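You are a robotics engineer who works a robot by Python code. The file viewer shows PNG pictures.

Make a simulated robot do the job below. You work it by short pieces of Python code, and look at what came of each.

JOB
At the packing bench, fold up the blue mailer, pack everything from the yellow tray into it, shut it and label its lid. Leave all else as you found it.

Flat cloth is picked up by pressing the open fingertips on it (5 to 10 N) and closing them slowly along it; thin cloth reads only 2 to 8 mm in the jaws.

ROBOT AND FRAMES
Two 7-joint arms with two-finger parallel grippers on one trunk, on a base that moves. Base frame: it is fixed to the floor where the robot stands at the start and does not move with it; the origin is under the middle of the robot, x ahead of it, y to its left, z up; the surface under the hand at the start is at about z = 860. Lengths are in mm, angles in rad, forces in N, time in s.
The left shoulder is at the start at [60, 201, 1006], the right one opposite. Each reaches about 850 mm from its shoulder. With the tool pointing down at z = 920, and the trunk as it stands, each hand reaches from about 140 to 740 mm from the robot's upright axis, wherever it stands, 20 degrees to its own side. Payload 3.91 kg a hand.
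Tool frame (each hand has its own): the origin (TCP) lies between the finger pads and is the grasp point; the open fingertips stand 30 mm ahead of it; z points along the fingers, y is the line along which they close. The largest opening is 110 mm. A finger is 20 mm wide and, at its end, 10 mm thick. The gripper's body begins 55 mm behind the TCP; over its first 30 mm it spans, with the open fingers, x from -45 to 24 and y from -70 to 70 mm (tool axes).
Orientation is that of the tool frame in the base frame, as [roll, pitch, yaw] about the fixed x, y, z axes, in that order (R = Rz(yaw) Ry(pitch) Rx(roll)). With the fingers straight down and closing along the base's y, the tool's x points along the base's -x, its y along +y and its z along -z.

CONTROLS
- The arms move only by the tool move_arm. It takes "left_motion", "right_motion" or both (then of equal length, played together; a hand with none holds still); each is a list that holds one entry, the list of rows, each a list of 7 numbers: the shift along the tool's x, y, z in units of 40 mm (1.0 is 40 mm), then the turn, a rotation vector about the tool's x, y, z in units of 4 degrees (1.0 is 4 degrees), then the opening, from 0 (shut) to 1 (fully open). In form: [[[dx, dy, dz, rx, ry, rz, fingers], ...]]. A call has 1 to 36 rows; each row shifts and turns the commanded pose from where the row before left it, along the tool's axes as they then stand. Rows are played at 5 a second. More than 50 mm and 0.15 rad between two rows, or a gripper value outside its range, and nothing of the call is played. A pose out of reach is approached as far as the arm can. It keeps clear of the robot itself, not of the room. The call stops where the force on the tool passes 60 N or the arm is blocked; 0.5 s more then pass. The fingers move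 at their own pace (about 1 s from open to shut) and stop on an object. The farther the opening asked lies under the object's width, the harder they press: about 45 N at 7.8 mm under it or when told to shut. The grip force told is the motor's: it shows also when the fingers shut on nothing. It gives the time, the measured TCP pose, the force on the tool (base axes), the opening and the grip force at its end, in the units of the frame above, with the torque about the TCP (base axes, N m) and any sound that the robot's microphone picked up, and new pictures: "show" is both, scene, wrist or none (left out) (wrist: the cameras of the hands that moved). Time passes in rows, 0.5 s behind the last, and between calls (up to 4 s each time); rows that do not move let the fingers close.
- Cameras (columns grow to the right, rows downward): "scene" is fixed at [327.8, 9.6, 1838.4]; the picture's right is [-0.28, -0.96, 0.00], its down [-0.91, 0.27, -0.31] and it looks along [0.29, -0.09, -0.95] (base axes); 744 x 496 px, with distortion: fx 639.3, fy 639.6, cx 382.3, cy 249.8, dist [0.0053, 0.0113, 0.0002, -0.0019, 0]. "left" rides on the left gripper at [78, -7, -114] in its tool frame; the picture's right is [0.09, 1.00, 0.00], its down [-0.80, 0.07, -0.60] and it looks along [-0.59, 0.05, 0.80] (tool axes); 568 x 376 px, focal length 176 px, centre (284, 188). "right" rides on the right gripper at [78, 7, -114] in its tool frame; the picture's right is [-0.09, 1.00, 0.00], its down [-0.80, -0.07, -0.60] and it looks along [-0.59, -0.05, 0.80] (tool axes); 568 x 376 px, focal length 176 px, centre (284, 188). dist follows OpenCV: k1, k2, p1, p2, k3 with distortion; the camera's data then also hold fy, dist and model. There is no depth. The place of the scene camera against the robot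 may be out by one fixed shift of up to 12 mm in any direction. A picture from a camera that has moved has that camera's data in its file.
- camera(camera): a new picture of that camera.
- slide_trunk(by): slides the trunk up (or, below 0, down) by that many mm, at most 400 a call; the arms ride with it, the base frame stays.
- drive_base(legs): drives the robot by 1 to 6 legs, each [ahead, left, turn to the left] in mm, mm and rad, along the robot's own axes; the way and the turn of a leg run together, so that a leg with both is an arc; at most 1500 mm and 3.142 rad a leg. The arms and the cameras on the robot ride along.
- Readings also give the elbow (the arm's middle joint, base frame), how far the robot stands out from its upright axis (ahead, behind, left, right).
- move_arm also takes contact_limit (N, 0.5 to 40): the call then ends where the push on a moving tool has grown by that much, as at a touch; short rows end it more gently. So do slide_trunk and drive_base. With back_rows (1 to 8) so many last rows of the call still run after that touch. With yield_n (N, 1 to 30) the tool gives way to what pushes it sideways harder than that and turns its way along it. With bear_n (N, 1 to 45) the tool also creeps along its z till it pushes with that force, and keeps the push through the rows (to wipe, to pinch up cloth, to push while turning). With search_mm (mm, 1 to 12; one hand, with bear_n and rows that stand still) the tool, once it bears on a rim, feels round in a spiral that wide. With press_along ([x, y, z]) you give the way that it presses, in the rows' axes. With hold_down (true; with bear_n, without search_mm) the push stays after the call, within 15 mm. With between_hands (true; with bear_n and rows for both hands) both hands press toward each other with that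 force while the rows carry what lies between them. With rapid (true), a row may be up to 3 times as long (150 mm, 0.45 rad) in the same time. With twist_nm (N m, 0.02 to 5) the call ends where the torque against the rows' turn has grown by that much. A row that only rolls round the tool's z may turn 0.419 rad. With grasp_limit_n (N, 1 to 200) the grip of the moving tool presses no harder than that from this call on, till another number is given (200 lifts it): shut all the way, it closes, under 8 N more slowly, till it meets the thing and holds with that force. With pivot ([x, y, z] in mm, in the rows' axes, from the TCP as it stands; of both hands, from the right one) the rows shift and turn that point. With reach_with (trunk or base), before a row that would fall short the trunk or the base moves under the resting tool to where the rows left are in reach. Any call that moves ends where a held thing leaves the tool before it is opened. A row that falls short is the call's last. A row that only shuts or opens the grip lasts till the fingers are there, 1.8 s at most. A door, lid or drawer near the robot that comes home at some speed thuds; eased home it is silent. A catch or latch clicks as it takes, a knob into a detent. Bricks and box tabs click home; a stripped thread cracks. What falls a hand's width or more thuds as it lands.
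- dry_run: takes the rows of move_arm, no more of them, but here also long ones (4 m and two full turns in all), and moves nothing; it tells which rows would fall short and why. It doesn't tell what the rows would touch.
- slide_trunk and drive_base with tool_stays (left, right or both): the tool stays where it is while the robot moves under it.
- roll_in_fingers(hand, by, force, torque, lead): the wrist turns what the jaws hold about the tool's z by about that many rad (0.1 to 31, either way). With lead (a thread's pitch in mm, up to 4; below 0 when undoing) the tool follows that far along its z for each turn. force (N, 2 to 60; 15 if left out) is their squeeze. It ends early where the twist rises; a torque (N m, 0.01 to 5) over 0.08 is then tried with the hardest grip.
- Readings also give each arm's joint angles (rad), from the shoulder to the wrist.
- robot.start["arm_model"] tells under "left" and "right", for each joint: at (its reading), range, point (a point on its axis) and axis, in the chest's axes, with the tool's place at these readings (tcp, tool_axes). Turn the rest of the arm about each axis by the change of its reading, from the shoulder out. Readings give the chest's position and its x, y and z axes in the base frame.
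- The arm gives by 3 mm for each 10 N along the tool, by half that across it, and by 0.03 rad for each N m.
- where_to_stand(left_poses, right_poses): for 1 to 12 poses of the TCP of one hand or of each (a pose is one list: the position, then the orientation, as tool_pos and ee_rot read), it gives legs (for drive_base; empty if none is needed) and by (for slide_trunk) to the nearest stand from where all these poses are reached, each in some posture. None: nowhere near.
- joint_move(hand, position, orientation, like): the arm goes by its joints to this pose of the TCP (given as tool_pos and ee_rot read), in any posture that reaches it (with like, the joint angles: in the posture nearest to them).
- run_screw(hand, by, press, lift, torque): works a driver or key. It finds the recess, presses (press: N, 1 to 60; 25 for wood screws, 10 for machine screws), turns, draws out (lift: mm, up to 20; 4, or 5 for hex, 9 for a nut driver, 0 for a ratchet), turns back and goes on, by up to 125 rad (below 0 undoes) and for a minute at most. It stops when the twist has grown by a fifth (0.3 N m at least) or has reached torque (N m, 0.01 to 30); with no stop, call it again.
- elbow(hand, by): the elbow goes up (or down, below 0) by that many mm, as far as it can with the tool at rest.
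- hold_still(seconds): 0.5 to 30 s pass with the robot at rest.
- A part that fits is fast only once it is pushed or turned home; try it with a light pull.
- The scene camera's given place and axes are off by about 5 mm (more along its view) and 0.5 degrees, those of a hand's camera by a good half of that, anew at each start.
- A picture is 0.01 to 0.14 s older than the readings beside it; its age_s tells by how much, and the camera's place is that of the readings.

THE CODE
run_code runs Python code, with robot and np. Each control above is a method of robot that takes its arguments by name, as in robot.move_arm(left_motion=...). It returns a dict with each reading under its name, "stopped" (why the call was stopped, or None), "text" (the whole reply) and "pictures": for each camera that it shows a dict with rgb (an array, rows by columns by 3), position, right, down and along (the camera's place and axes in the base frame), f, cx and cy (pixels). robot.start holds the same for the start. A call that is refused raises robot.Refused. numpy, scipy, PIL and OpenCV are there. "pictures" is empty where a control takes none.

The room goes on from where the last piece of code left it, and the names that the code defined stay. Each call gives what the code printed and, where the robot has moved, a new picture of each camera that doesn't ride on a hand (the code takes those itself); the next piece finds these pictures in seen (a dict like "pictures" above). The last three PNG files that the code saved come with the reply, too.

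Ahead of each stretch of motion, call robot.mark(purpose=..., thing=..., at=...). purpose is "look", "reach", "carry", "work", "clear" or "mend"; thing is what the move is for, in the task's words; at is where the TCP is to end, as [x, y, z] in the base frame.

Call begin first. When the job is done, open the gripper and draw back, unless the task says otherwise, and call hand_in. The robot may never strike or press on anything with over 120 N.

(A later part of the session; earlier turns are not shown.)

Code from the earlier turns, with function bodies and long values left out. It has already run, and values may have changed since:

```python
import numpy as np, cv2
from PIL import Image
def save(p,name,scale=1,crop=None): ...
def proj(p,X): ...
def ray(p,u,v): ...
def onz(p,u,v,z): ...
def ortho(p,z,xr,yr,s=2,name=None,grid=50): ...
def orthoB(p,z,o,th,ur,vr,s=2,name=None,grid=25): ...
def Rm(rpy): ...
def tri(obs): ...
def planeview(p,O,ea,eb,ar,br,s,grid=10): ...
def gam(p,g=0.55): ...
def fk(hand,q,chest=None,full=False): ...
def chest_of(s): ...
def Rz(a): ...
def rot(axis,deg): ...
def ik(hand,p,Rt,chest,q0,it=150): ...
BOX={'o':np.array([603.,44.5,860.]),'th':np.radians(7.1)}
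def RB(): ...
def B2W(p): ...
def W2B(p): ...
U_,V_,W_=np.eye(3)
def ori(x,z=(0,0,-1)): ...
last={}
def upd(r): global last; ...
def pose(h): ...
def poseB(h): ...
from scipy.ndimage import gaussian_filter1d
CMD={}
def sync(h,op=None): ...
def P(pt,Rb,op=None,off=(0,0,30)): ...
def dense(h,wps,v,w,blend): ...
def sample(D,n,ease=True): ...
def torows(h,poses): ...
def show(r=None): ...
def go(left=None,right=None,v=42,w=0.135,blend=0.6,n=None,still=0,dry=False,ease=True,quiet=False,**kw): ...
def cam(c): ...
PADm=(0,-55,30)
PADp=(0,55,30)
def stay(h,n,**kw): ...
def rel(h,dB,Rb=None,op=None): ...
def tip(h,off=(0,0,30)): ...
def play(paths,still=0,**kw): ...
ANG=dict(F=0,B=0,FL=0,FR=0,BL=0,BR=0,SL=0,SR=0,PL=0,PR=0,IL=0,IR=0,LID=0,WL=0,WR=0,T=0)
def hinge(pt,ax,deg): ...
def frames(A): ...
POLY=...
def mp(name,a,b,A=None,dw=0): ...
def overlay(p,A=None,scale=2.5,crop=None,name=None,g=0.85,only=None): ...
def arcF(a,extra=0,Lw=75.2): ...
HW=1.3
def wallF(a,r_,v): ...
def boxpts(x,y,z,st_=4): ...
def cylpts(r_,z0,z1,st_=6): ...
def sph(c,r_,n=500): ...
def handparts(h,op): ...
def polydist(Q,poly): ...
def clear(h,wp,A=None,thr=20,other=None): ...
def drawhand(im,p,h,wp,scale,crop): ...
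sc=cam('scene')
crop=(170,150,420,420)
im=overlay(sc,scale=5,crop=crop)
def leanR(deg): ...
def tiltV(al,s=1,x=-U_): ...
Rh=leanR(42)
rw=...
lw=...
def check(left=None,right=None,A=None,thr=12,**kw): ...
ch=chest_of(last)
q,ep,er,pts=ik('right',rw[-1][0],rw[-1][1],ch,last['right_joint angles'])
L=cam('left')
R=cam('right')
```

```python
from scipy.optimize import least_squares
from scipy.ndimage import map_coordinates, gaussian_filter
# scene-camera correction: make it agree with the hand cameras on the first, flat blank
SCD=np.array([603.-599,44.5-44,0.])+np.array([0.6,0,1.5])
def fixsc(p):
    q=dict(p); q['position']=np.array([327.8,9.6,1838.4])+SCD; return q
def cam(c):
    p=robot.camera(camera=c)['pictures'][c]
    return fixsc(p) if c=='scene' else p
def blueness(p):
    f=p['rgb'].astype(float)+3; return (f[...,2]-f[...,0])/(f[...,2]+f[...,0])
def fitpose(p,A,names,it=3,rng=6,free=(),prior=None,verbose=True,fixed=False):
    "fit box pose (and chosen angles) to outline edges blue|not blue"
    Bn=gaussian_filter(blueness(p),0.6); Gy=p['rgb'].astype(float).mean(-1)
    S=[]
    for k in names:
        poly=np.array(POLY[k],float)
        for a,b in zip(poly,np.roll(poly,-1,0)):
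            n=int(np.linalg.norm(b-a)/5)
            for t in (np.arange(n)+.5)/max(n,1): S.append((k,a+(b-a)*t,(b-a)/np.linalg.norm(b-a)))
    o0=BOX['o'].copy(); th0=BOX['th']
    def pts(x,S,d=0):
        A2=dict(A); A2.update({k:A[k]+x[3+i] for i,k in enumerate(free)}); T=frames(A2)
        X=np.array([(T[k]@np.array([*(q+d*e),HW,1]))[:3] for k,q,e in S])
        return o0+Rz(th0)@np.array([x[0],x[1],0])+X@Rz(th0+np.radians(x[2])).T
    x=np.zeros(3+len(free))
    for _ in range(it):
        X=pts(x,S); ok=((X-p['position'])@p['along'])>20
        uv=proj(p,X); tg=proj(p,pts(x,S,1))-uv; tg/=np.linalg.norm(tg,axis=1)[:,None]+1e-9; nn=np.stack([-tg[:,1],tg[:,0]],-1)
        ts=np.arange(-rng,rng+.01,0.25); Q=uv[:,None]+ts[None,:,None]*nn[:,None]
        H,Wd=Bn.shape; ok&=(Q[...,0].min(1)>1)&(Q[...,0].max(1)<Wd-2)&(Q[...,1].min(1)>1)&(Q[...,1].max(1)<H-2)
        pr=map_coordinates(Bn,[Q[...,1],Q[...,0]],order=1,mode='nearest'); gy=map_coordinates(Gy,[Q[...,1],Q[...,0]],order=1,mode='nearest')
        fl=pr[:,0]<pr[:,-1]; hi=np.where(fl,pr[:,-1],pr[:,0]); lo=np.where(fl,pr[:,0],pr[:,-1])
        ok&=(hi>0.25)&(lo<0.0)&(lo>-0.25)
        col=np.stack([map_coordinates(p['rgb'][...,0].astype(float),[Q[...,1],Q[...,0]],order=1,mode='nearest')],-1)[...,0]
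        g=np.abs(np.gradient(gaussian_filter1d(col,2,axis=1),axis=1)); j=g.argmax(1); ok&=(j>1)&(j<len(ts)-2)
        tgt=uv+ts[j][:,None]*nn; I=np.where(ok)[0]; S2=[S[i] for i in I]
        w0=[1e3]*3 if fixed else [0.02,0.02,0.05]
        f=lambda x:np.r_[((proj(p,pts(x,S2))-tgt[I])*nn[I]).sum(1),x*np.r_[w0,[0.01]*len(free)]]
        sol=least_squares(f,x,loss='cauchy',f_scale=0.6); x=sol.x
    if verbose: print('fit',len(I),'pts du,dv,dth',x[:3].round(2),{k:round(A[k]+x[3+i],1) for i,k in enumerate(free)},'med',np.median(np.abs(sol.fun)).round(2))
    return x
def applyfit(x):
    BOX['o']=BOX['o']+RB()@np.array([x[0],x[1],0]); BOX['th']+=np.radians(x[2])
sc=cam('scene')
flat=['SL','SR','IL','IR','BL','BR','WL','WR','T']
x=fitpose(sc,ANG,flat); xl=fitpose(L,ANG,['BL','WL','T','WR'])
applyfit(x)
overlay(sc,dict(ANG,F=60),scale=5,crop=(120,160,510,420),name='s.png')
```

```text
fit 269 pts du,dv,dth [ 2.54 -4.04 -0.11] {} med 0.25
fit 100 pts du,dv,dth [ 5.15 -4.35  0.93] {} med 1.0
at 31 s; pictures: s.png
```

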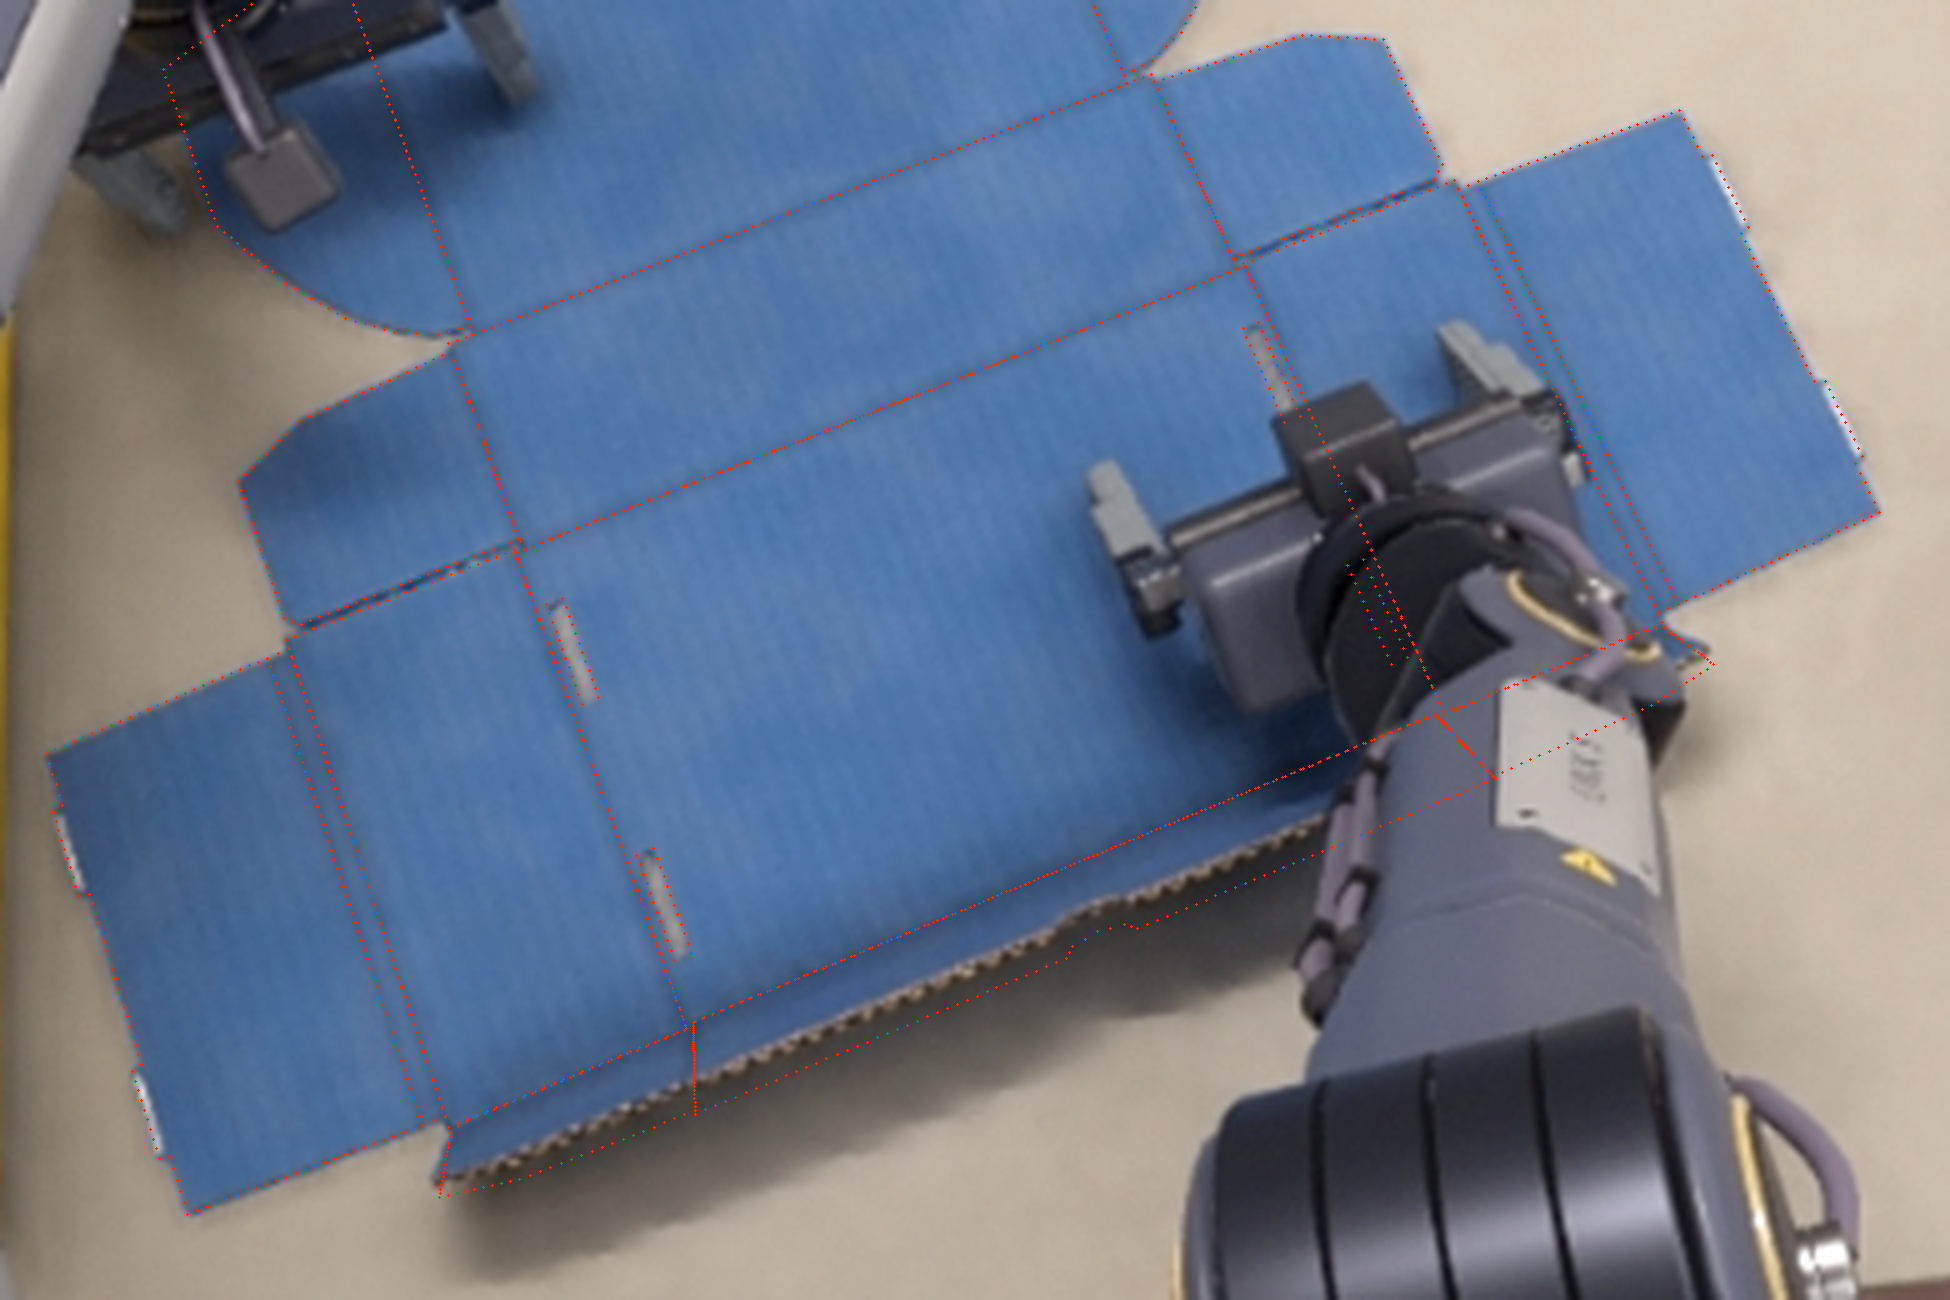

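```python
ANG['F']=67
def hold(h,F,n=3):
    p,Rt=pose(h); d=Rt.T@np.array([0,0,-1.])
    r=upd(robot.move_arm(**{h+'_motion':[[[0,0,0,0,0,0,CMD[h][2]]]*n]},bear_n=F,hold_down=True,press_along=d.round(3).tolist()))
    sync(h); show(r); CMD[h][0]=CMD[h][0]-[0,0,0.33*last[h+'_ft_force'][2]]
    return r
robot.mark(purpose='work',thing='blue mailer floor (hold down)',at=pose('right')[0].round().tolist())
r=hold('right',38,4)
L=cam('left')
a=orthoB(gam(L,0.7),BOX['o'][2]+2.6,BOX['o'],BOX['th'],(200,290),(140,220),9,grid=10)
b=orthoB(gam(L,0.7),BOX['o'][2]+tip('left',PADp)[2],BOX['o'],BOX['th'],(200,290),(140,220),9,grid=10)
Image.fromarray(np.hstack([a,b])).save('o.png'); print(tip('left',PADp), W2B(CMD['left'][0]+CMD['left'][1]@PADp))
```

```text
left tip [233.4 135.2   5.6] z [ 0.003 -0.03  -1.   ] x [-1.  0. -0.] F [-0.8 -0.5  0.2] M [ 0.02 -0.01  0.01] w 109.6 g 0.0 err [-1.9  0.5 -1.3] q [-0.13  0.96 -0.08  0.98 -0.27  1.23  0.45]
right tip [  23.7 -114.3   10. ] z [ 0.689  0.007 -0.725] x [-0.72 -0.01 -0.69] F [-5.4  0.5 38.1] M [-0.09 -0.38  0.06] w 110.2 g 0.0 err [0. 0. 0.] q [-0.95  0.71 -0.98  2.24 -0.81 -0.42  0.78]
t 32.0 stopped: None ["right joints allow a turn about the tool's z of: [5.585, -4.887]"]
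[233.58332037 190.13842      3.98591878] [235.09517101 189.49213085   5.        ]
at 32 s; pictures: scene, o.png
```

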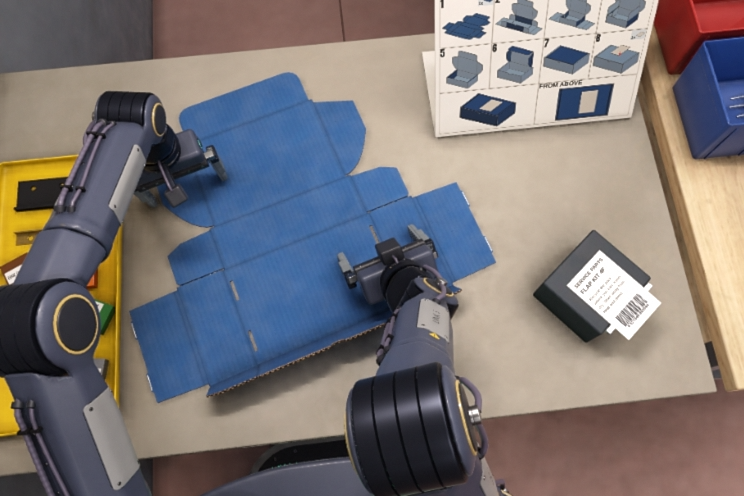

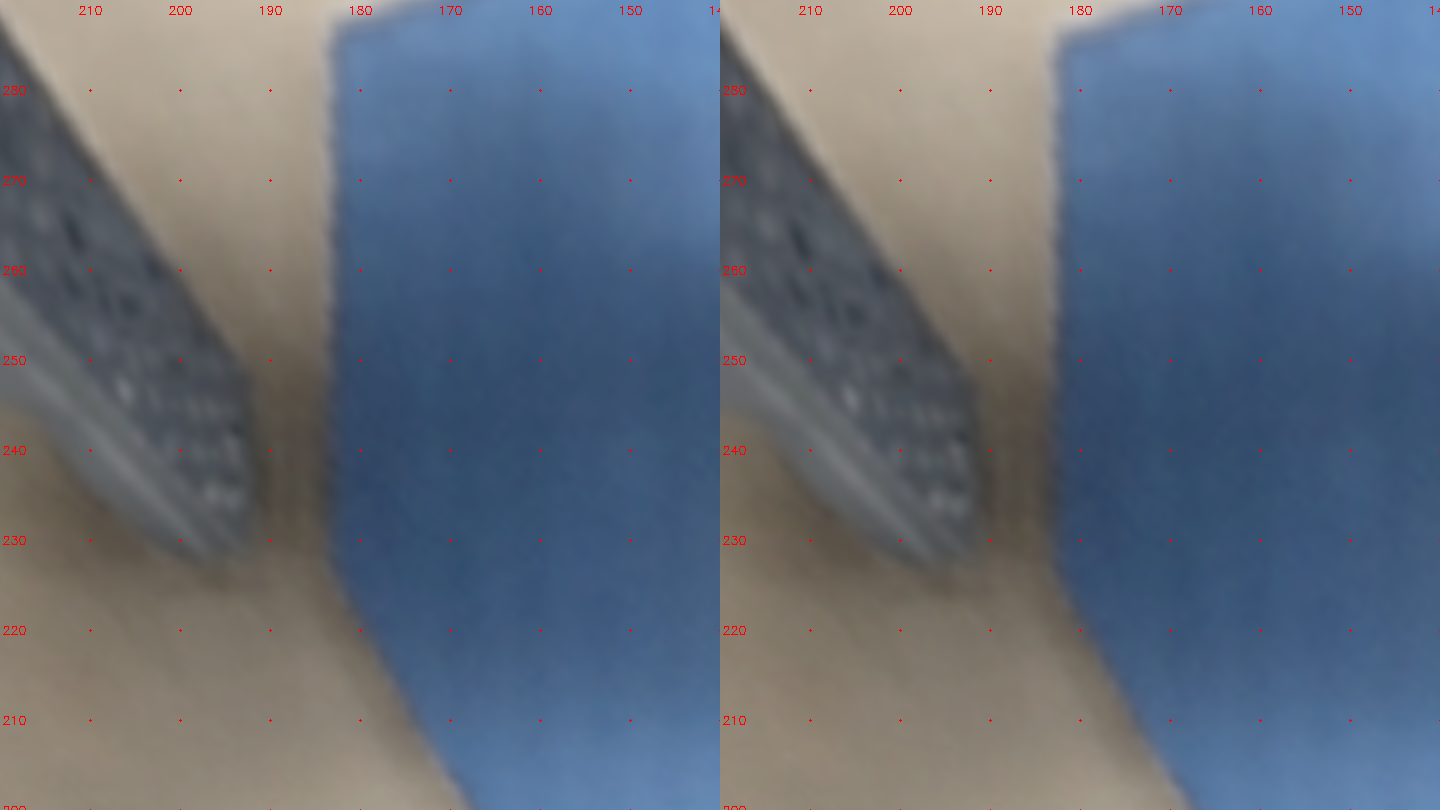

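```python
Rw_=tiltV(2.3)
ps=[P((239,186,2.2),Rw_,1,PADp),P((240,183,0.5),Rw_,1,PADp),P((240,180,0.0),Rw_,1,PADp),P((240,178,-0.6),Rw_,1,PADp)]
robot.mark(purpose='reach',thing='blue mailer lid (left wing)',at=ps[-1][0].round().tolist())
r=play({'left':ps},still=2)
print(tip('left',PADp),tip('left',(0,65,30)),tip('left',PADm))
```

```text
left tip [239.8 128.    2.4] z [ 0.001 -0.026 -1.   ] x [-1.  0. -0.] F [0.5 6.6 2.4] M [0.29 0.03 0.03] w 109.6 g 0.0 err [-0.2  4.5  0.8] q [-0.14  1.   -0.08  0.93 -0.27  1.25  0.45]
right tip [  23.8 -114.4   10. ] z [ 0.689  0.005 -0.725] x [-0.72 -0.   -0.69] F [-4.8 -1.3 36.6] M [-0.12 -0.39  0.03] w 110.2 g 0.0 err [ 0.1 -0.  12.6] q [-0.95  0.71 -0.98  2.24 -0.81 -0.42  0.78]
t 33.3 stopped: None ["left joints allow a turn about the tool's z of: [3.665, -2.793]"]
[239.91120998 182.96438338   1.00239763] [239.92455605 192.96109973   0.74649916] [239.76440321  73.00050349   3.81728081]
at 33 s; pictures: scene
```

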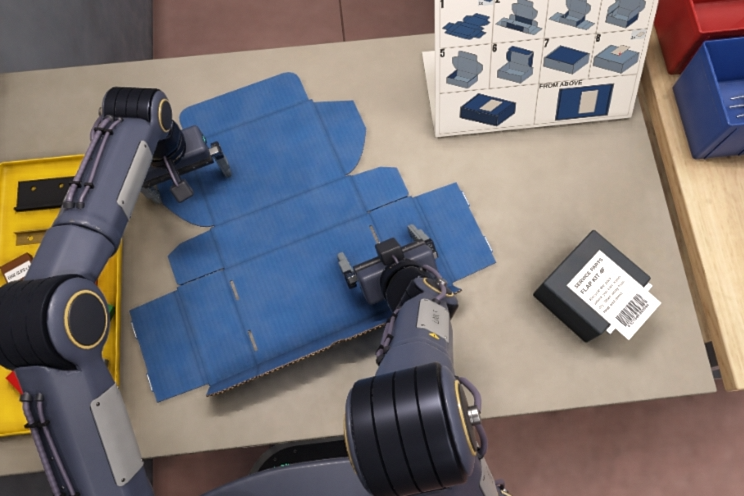

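```python
def arcV(a,e,Lw,s=1):
    a=np.radians(a); return np.array([0,-s*(Lw-(Lw-e)*np.cos(a)),(Lw-e)*np.sin(a)])
p0=np.array([240,178,-0.6]); R3=tiltV(3.0)
ps=[P(p0+[0,-0.5,-2.0],R3,1,PADp),P(p0+[0,-1,-2.2],R3,1,PADp)]+[P(p0+arcV(a,e,65.5)+[0,0,k],tiltV(al),1,PADp) for a,e,k,al in ((3,1.2,0,3),(10,1.5,0.5,3),(19,1.8,1,3),(28,2,1,4),(33,2,1,6))]
robot.mark(purpose='work',thing='blue mailer lid (left wing)',at=ps[-1][0].round().tolist())
r=play({'left':ps},still=2)
print(tip('left',PADp))
L=cam('left'); overlay(L,dict(ANG,WL=33),name='l.png')
```

```text
left tip [240.  111.6  39.8] z [ 0.004 -0.096 -0.995] x [-1.  0. -0.] F [-0.  -0.2  0.3] M [0. 0. 0.] w 109.6 g 0.0 err [-0.1  0.3 -0.9] q [-0.14  0.96 -0.05  0.89 -0.22  1.3   0.44]
right tip [  23.9 -114.7    9.9] z [ 0.688  0.003 -0.726] x [-0.73 -0.   -0.69] F [-3.4 -0.3 37.1] M [-0.09 -0.41 -0.08] w 110.2 g 0.1 err [ 0.3 -0.3 12.6] q [-0.95  0.71 -0.98  2.24 -0.81 -0.42  0.78]
t 35.8 stopped: None ["left joints allow a turn about the tool's z of: [3.665, -2.793]"]
[240.16754111 166.29845032  34.53578606]
at 36 s; pictures: scene, l.png
```

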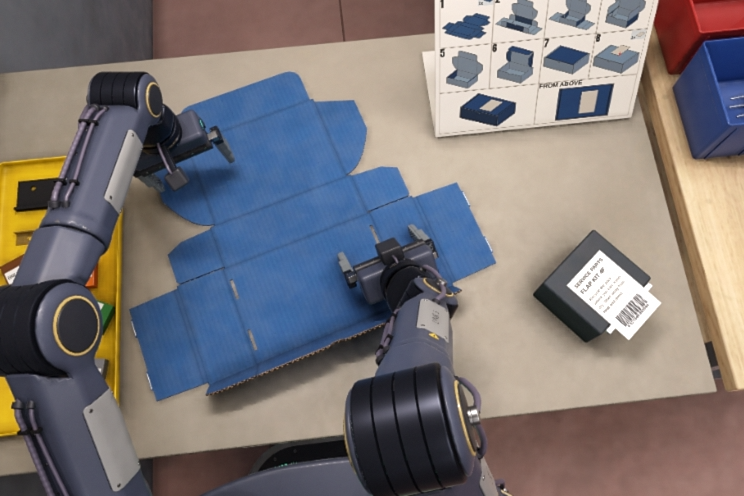

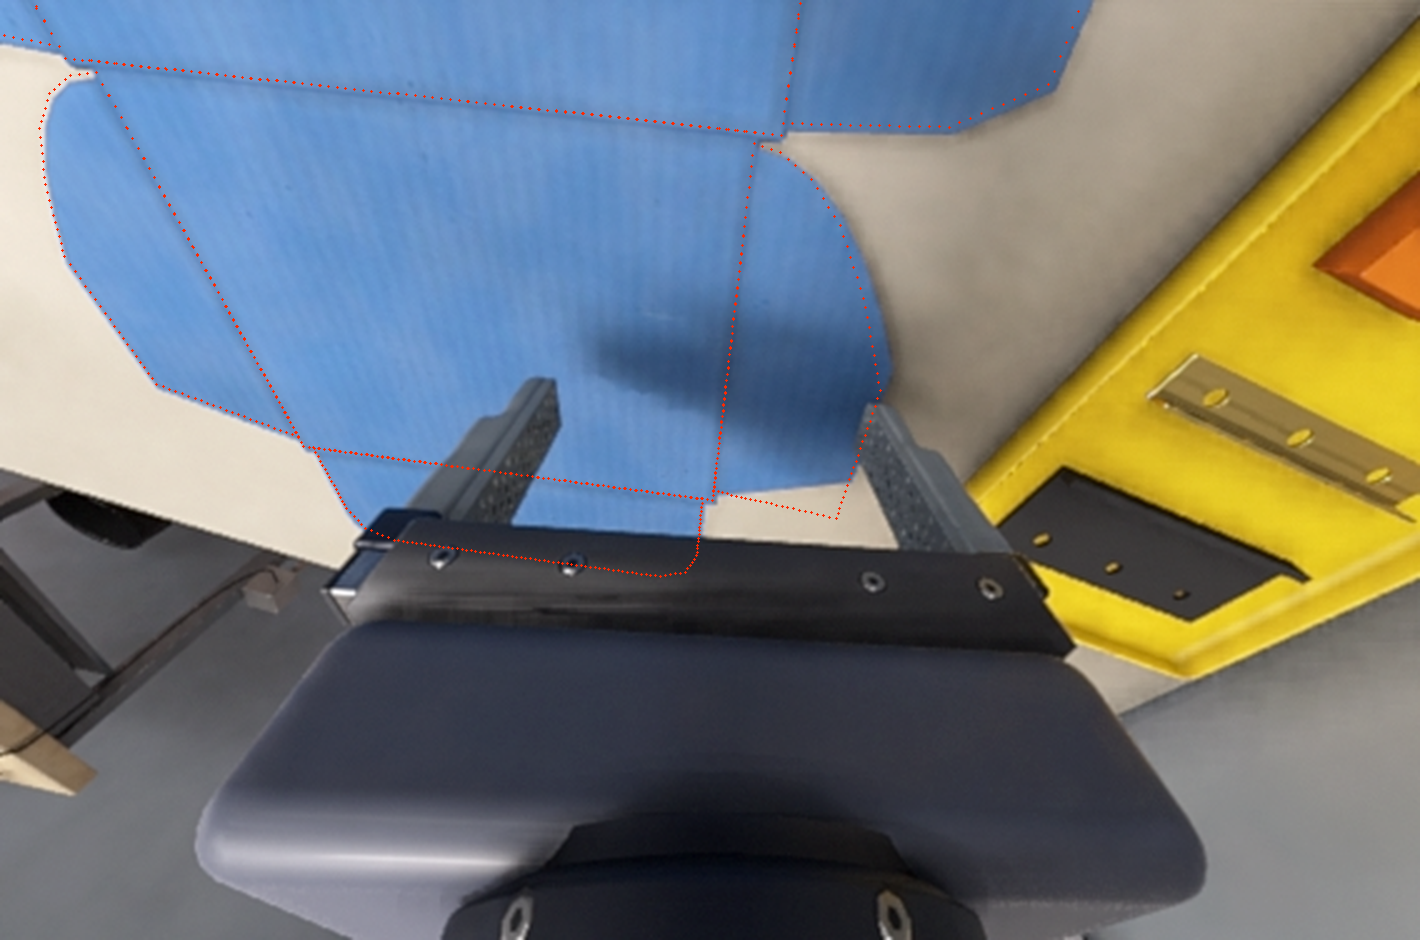

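```python
sc=cam('scene'); x=fitpose(sc,ANG,flat)
robot.mark(purpose='mend',thing='blue mailer lid (left wing)',at=P((242,178,-2),Rw_,1,PADp)[0].round().tolist())
Rw_=tiltV(2.6)
r=play({'left':[P((241,174,27),tiltV(5),1,PADp),P((242,184,14),tiltV(3),1,PADp),P((242,186,5),Rw_,1,PADp),P((242,186,0.5),Rw_,1,PADp),P((242,185.5,-1.8),Rw_,1,PADp)]},still=2)
print(tip('left',PADp),tip('left',(0,65,30)),tip('left',PADm))
L=cam('left')
orthoB(gam(L,0.7),BOX['o'][2]+1.5,BOX['o'],BOX['th'],(200,290),(140,220),9,'o.png',grid=10);
```

```text
fit 266 pts du,dv,dth [ 0.96 -0.36 -0.35] {} med 0.26
left tip [241.6 131.7   3. ] z [ 0.005 -0.036 -0.999] x [-1.  0. -0.] F [-0.4 -1.1  4.9] M [ 0.3   0.02 -0.06] w 109.6 g 0.0 err [-0.5  0.9  2.3] q [-0.12  0.99 -0.08  0.94 -0.26  1.24  0.44]
right tip [  23.9 -114.7    9.9] z [ 0.688  0.003 -0.726] x [-0.73 -0.   -0.69] F [-3.6 -0.1 35.5] M [-0.14 -0.39 -0.08] w 110.2 g 0.1 err [ 0.3 -0.3 12.6] q [-0.95  0.71 -0.98  2.24 -0.81 -0.42  0.78]
t 37.3 stopped: None ["left joints allow a turn about the tool's z of: [3.665, -2.793]"]
[241.87842734 186.67965098   1.06221713] [241.92327361 196.673217     0.70637019] [241.38511838  76.75042478   4.97653349]
at 37 s; pictures: scene, o.png
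```

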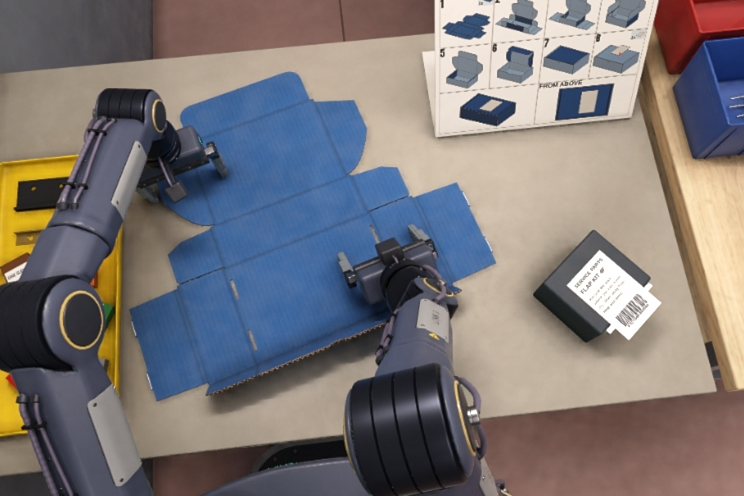

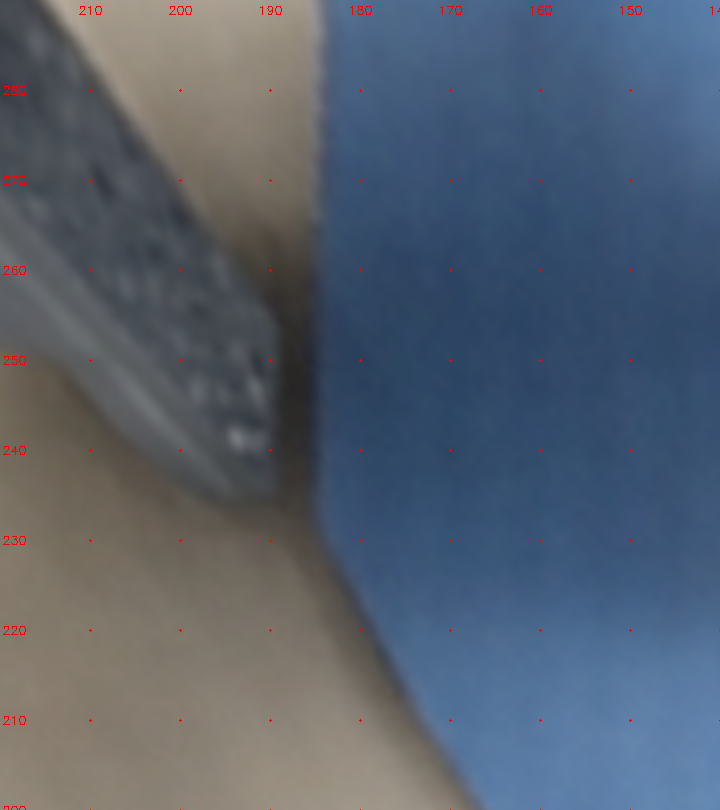

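```python
p0=np.array([242,175.5,-1.8]); Rw_=tiltV(2.2)
r=play({'left':[P(p0+[0,6,0],Rw_,1,PADp),P(p0+[0,2,0],Rw_,1,PADp),P(p0,Rw_,1,PADp)]},still=2)
print(tip('left',PADp))
robot.mark(purpose='work',thing='blue mailer lid (left wing)',at=P(p0+arcV(33,0,65.5),Rw_,1,PADp)[0].round().tolist())
r=play({'left':[P(p0+arcV(a,0,65.5)+[0,0,2.5],Rw_,1,PADp) for a in (2,7)]},still=2)
print(tip('left',PADp))
L=cam('left'); overlay(L,dict(ANG,WL=7),name='l.png',scale=5,crop=(200,20,440,240))
```

```text
left tip [241.9 126.5   1.3] z [-0.002 -0.025 -1.   ] x [-1. -0.  0.] F [-0.4  7.6  5.5] M [ 0.17 -0.04 -0.02] w 109.6 g 0.4 err [-0.1  5.5  1. ] q [-0.14  1.01 -0.09  0.91 -0.26  1.26  0.45]
right tip [  23.9 -114.7    9.9] z [ 0.688  0.003 -0.726] x [-0.73 -0.   -0.69] F [-2.7 -1.9 35.7] M [-0.09 -0.47 -0.07] w 110.2 g 0.1 err [ 0.3 -0.3 12.6] q [-0.95  0.71 -0.98  2.24 -0.81 -0.42  0.78]
t 38.4 stopped: None ["left joints allow a turn about the tool's z of: [3.665, -2.793]"]
[ 2.41842909e+02  1.81438529e+02 -4.33254015e-02]
left tip [242.3 124.2  10.1] z [-0.003 -0.023 -1.   ] x [-1.  0.  0.] F [0.5 6.9 1. ] M [ 0.18 -0.05 -0.07] w 109.6 g 0.2 err [ 0.4  3.7 -0.7] q [-0.14  1.   -0.09  0.9  -0.26  1.28  0.45]
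right tip [  23.9 -114.7    9.9] z [ 0.688  0.003 -0.726] x [-0.73 -0.   -0.69] F [-3.7 -1.2 36. ] M [-0.08 -0.38 -0.07] w 110.2 g 0.1 err [ 0.3 -0.3 12.6] q [-0.95  0.71 -0.98  2.24 -0.81 -0.42  0.78]
t 39.3 stopped: None ["left joints allow a turn about the tool's z of: [3.665, -2.793]"]
[242.4699706  179.23498604   8.86530641]
at 39 s; pictures: scene, l.png
```

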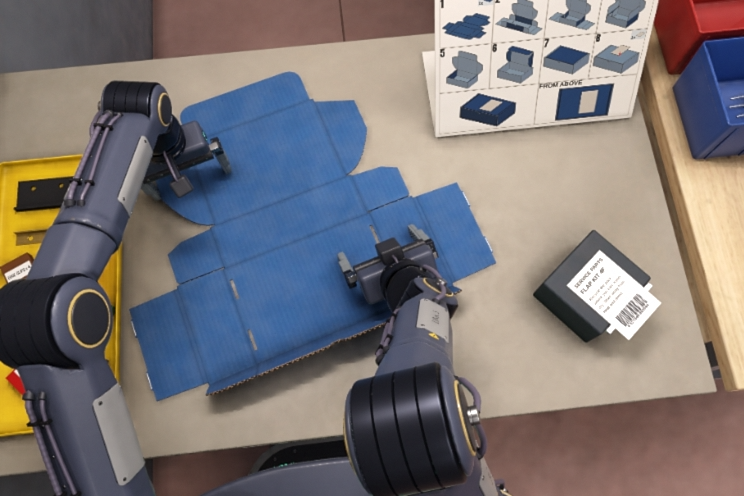

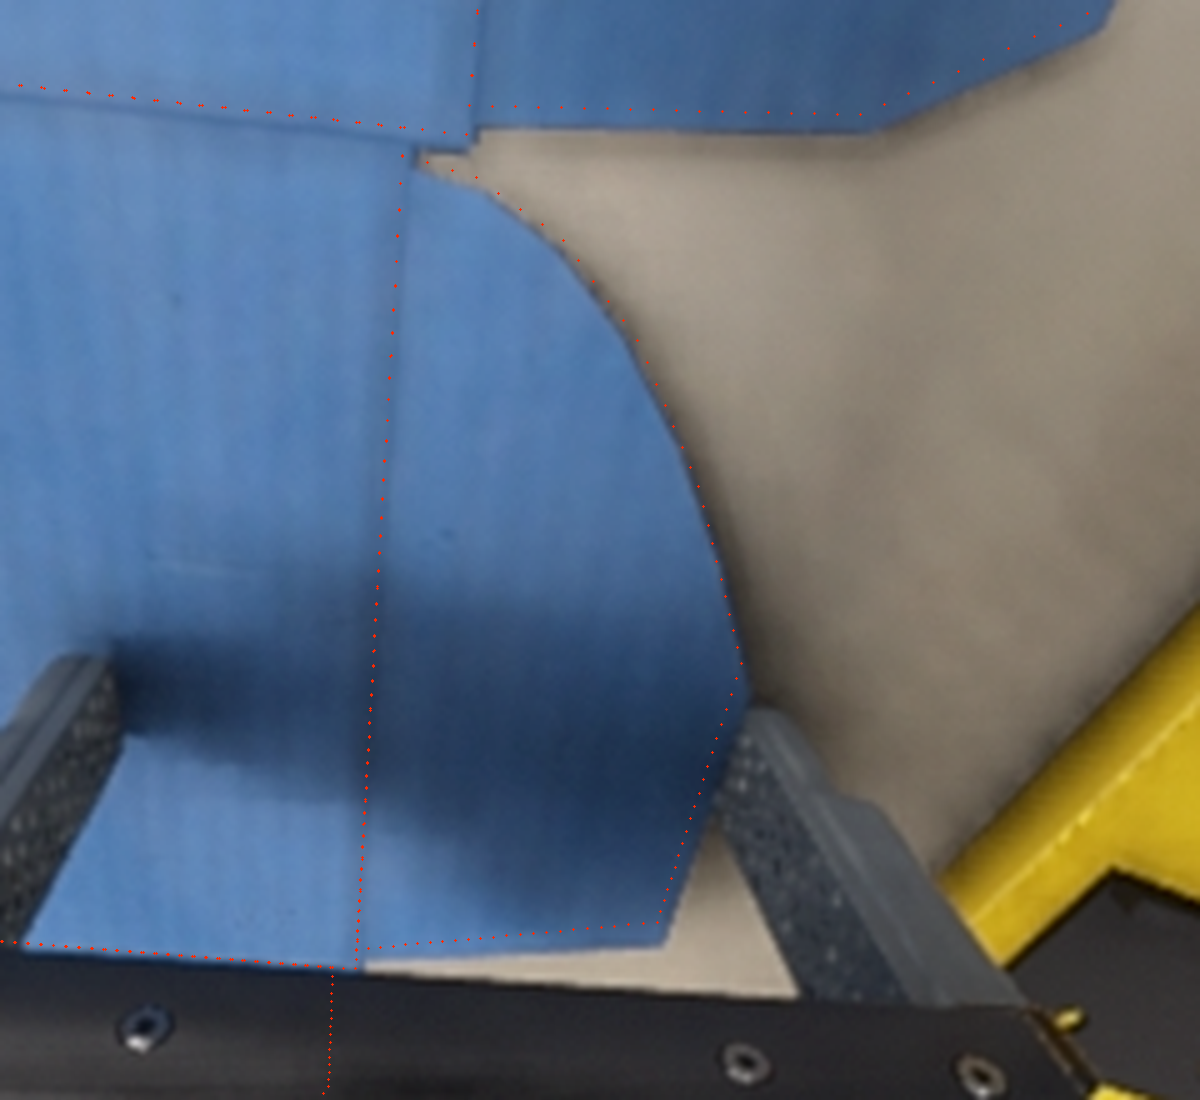

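```python
r=play({'left':[P(p0+arcV(a,e,65.5)+[0,0,2.0],Rw_,1,PADp) for a,e in ((13,0.3),(20,0.6))]},still=2)
print(tip('left',PADp))
L=cam('left'); overlay(L,dict(ANG,WL=20),name='l1.png',scale=4,crop=(200,20,440,240))
if last['left_ft_force'] and (np.array(last['left_ft_force'])@RB())[1]>3:
    r=play({'left':[P(p0+arcV(a,e,65.5)+[0,0,1.5],Rw_,1,PADp) for a,e in ((27,1.0),(33,1.5))]},still=2)
    print(tip('left',PADp))
    L=cam('left'); overlay(L,dict(ANG,WL=33),name='l.png',scale=4,crop=(200,20,440,240))
```

```text
left tip [242.7 120.7  24.2] z [-0.001 -0.025 -1.   ] x [-1.  0.  0.] F [ 1.6  6.3 -1.3] M [ 0.2  -0.05 -0.1 ] w 109.6 g 0.6 err [ 0.7  4.3 -0.3] q [-0.16  1.   -0.09  0.87 -0.26  1.32  0.45]
right tip [  24.  -114.9    9.9] z [ 0.688  0.002 -0.726] x [-0.73 -0.   -0.69] F [-3.5 -1.6 36.2] M [-0.11 -0.37 -0.09] w 110.2 g 0.0 err [ 0.4 -0.4 12.6] q [-0.95  0.71 -0.98  2.24 -0.81 -0.42  0.78]
t 40.2 stopped: None ["left joints allow a turn about the tool's z of: [3.665, -2.793]"]
[242.83424228 175.71406286  22.85662758]
left tip [241.7 114.2  36.3] z [-0.003 -0.02  -1.   ] x [-1.  0.  0.] F [0.9 5.8 2.3] M [ 0.3   0.01 -0.02] w 109.6 g 0.3 err [-0.2  5.  -0.3] q [-0.17  1.   -0.09  0.83 -0.26  1.36  0.46]
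right tip [  24.  -114.9    9.9] z [ 0.688  0.002 -0.726] x [-0.73 -0.   -0.69] F [-3.6 -0.8 36.3] M [-0.11 -0.4  -0.13] w 110.2 g 0.1 err [ 0.4 -0.4 12.6] q [-0.95  0.71 -0.98  2.24 -0.81 -0.42  0.78]
t 41.1 stopped: None ["left joints allow a turn about the tool's z of: [3.665, -2.793]"]
[241.78994798 169.2268853   35.22837071]
at 41 s; pictures: scene, l1.png, l.png
```

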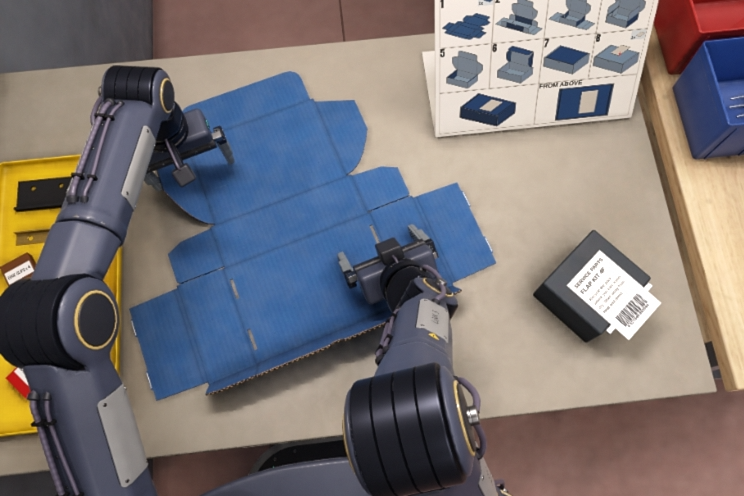

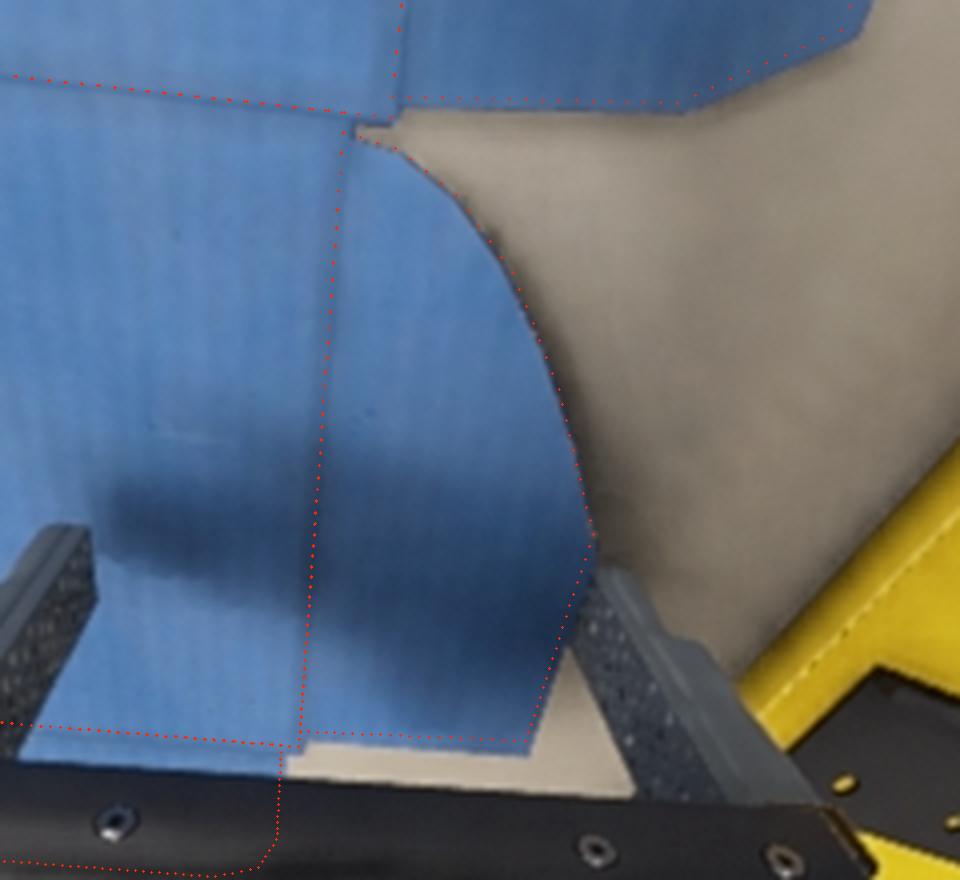

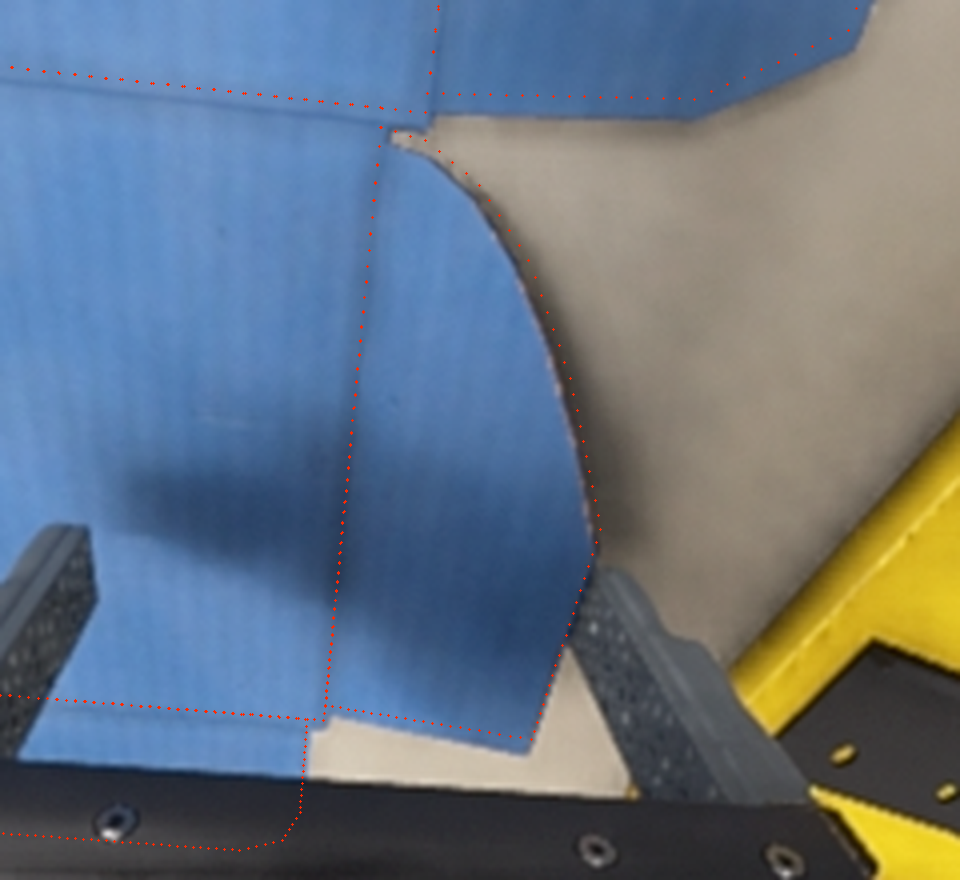

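```python
ps=[P(p0+arcV(a,e,65.5)+[0,0,1.5],tiltV(al),1,PADp) for a,e,al in ((34.5,1.8,9),(36,2.2,17),(37,2.6,25),(38,3.2,33),(38.5,4,41),(39,5.5,47))]
robot.mark(purpose='work',thing='blue mailer lid (left wing)',at=ps[-1][0].round().tolist())
r=play({'left':ps},still=2)
print(tip('left',PADp))
L=cam('left'); overlay(L,dict(ANG,WL=39),name='l.png',scale=2.5)
```

```text
left tip [241.4 120.7  77.6] z [-0.002 -0.726 -0.688] x [-1.  0.  0.] F [-0.4  1.7 -0.7] M [0.06 0.07 0.01] w 109.6 g 0.0 err [-0.5  1.4  0.1] q [0.32 0.83 0.31 1.09 0.26 1.1  0.01]
right tip [  24.  -114.9    9.9] z [ 0.687  0.001 -0.726] x [-0.73  0.   -0.69] F [-3.6 -1.5 35.5] M [-0.09 -0.36 -0.12] w 110.2 g 0.0 err [ 0.4 -0.4 12.6] q [-0.95  0.71 -0.98  2.24 -0.8  -0.42  0.78]
t 42.9 stopped: None ["left joints allow a turn about the tool's z of: [3.491, -3.316]"]
[241.48049501 158.48295963  37.63750125]
at 43 s; pictures: scene, l.png
```

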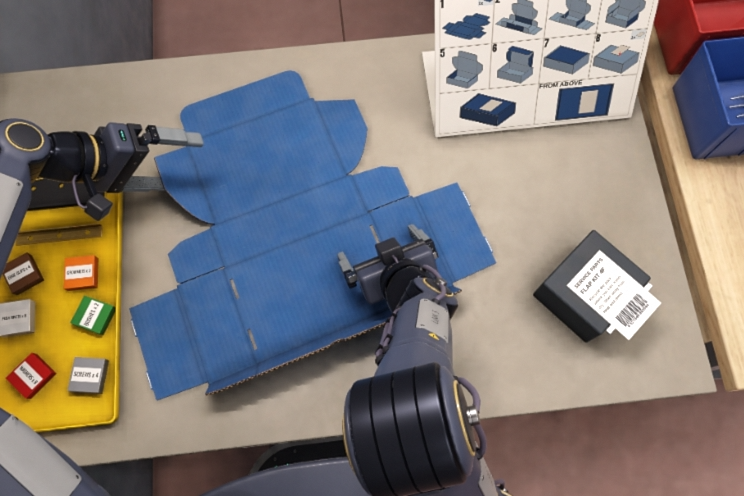

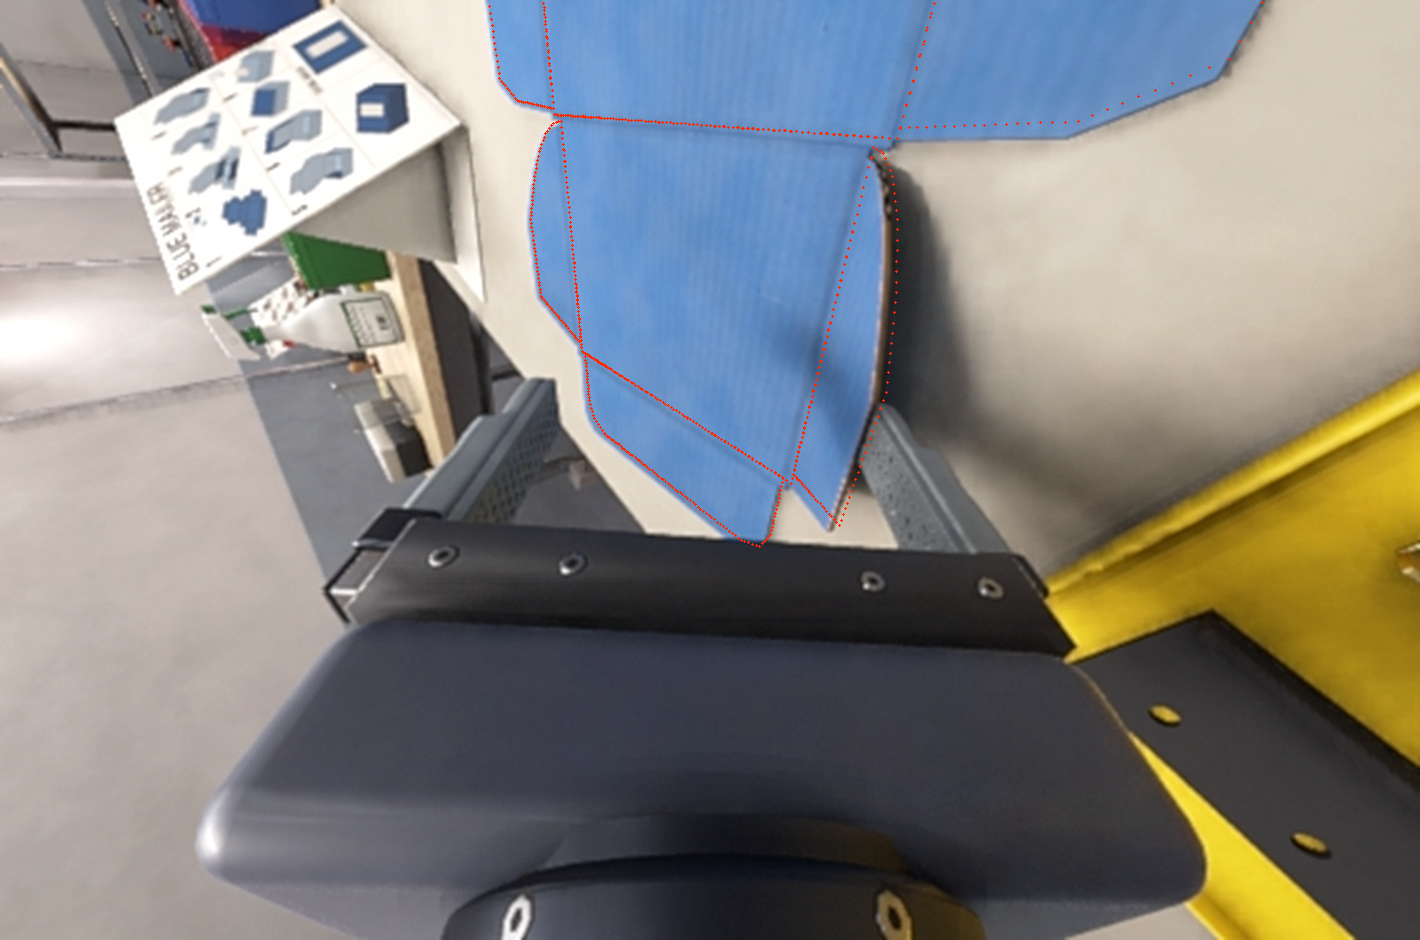

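```python
def panelpose(name,A,a,b,Rl,op,off,dw=-1.5):
    T=frames(A)[name]; pt=(T@np.array([a,b,HW+dw,1]))[:3]
    return P(pt,T[:3,:3]@Rl,op,off)
def wingpose(tB,tL,phi,a,d,op,beta=0,opg=None):
    A=dict(ANG,B=tB,LID=tL,WL=phi); b=np.radians(beta)
    Rl=ori((-np.cos(b),np.sin(b),0),(-np.sin(b),-np.cos(b),0))
    g=op if opg is None else opg
    return panelpose('WL',A,a,114.5+d,Rl,op,(0,55*g,30)),A
seq1=[(0,0,41,240,46,1),(0,1,39,236,34,1),(1,2,37,231,26,1),(3,4,35,228,22,1),(6,6,33,228,22,1),(10,8,31,228,22,1),(14,9,30,228,22,1),(19,9,29,228,22,1),(24,8,28,228,22,1),(30,7,27,228,22,1),(35,6,26,228,22,1)]
seq2=[]
tb=np.array([39,45,52,59,66,73,80,87,94,101,107,113,118,122,124.])
for i,t in enumerate(tb):
    f=lambda k:float(np.clip(1-(k+1)/9*0.9,0.1,1))
    seq2.append((t,5,np.interp(t,[35,124],[26,18]),228,22,f(i),np.interp(t,[50,124],[0,22]),f(i-1.2)))
def rep(h,seq,fn,thr=12):
    out=[]
    for s in seq:
        wp,A=fn(*s); out.append(wp); oh='left' if h=='right' else 'right'
        c=clear(h,wp,A,thr,(*pose(oh),CMD[oh][2])); c2=clear(oh,(*pose(oh),CMD[oh][2]),A,thr)
        print(np.round(s,1),'wrist',W2B(wp[0]-205*wp[1][:,2]).round(),c,{k:v for k,v in c2.items() if 'bench' not in k})
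    return out
ps1=rep('left',seq1,wingpose); ps2=rep('left',seq2,wingpose)
rows=torows('left',ps1+ps2); print(np.abs(rows).max(0).round(2),max(np.linalg.norm(r_[3:6]) for r_ in rows)*4)
print(robot.dry_run(left_motion=[rows])['text'])
```

```text
[  0   0  41 240  46   1] wrist [240. 291. 226.] {'f+/WL': 0} {}
[  0   1  39 236  34   1] wrist [232. 290. 214.] {'f+/WL': 0} {}
[  1   2  37 231  26   1] wrist [220. 291. 206.] {'f+/WL': 0} {}
[  3   4  35 228  22   1] wrist [204. 294. 204.] {'f+/WL': 0} {}
[  6   6  33 228  22   1] wrist [188. 301. 205.] {'f+/WL': 0} {}
[ 10   8  31 228  22   1] wrist [168. 307. 206.] {'f+/WL': 0} {}
[ 14   9  30 228  22   1] wrist [152. 310. 208.] {'f+/WL': 0} {}
[ 19   9  29 228  22   1] wrist [135. 313. 211.] {'f+/WL': 0} {}
[ 24   8  28 228  22   1] wrist [122. 316. 212.] {'f+/WL': 0} {}
[ 30   7  27 228  22   1] wrist [105. 319. 213.] {'f+/WL': 0} {}
[ 35   6  26 228  22   1] wrist [ 91. 322. 213.] {'f+/WL': 0} {}
[ 39.    5.   25.6 228.   22.    0.9   0.    1. ] wrist [ 80. 323. 213.] {'f+/WL': -1} {}
[ 45.    5.   25.1 228.   22.    0.8   0.    0.9] wrist [ 63. 326. 208.] {'f+/WL': 0} {}
[ 52.    5.   24.5 228.   22.    0.7   0.6   0.8] wrist [ 45. 330. 202.] {'f+/WL': 0} {}
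[ 59.    5.   23.8 228.   22.    0.6   2.7   0.7] wrist [ 31. 334. 201.] {'f+/WL': 0} {}
[ 66.    5.   23.2 228.   22.    0.5   4.8   0.6] wrist [ 18. 337. 199.] {'f+/WL': 0} {}
[ 73.    5.   22.6 228.   22.    0.4   6.8   0.5] wrist [  3. 340. 196.] {'f+/WL': 0} {}
[ 80.    5.   22.  228.   22.    0.3   8.9   0.4] wrist [-11. 342. 193.] {'f+/WL': 0} {}
[8.70e+01 5.00e+00 2.13e+01 2.28e+02 2.20e+01 2.00e-01 1.10e+01 3.00e-01] wrist [-26. 344. 189.] {'f+/WL': 0} {}
[9.40e+01 5.00e+00 2.07e+01 2.28e+02 2.20e+01 1.00e-01 1.31e+01 2.00e-01] wrist [-41. 345. 184.] {'f+/WL': 0} {}
[1.01e+02 5.00e+00 2.01e+01 2.28e+02 2.20e+01 1.00e-01 1.52e+01 1.00e-01] wrist [-57. 346. 178.] {'f+/WL': -1, 'f-/WL': 9} {}
[1.07e+02 5.00e+00 1.95e+01 2.28e+02 2.20e+01 1.00e-01 1.69e+01 1.00e-01] wrist [-74. 346. 171.] {'f+/WL': 0, 'f-/WL': 8} {}
[1.13e+02 5.00e+00 1.90e+01 2.28e+02 2.20e+01 1.00e-01 1.87e+01 1.00e-01] wrist [-91. 344. 161.] {'f+/WL': 0, 'f-/WL': 8} {}
[1.18e+02 5.00e+00 1.85e+01 2.28e+02 2.20e+01 1.00e-01 2.02e+01 1.00e-01] wrist [-105.  343.  152.] {'f+/WL': 0, 'f-/WL': 8} {}
[1.22e+02 5.00e+00 1.82e+01 2.28e+02 2.20e+01 1.00e-01 2.14e+01 1.00e-01] wrist [-117.  342.  143.] {'f+/WL': 0, 'f-/WL': 8} {'body/LID': 10, 'body/WR': 10}
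[1.24e+02 5.00e+00 1.80e+01 2.28e+02 2.20e+01 1.00e-01 2.20e+01 1.00e-01] wrist [-122.  341.  139.] {'f+/WL': 0, 'f-/WL': 8} {'body/LID': 6, 'body/WR': 6, 'wrist/T': 11}
[0.21 0.37 0.23 0.5  0.79 1.63 1.  ] 6.8013748126509155
every row is in reach
at 43 s; pictures: scene
```

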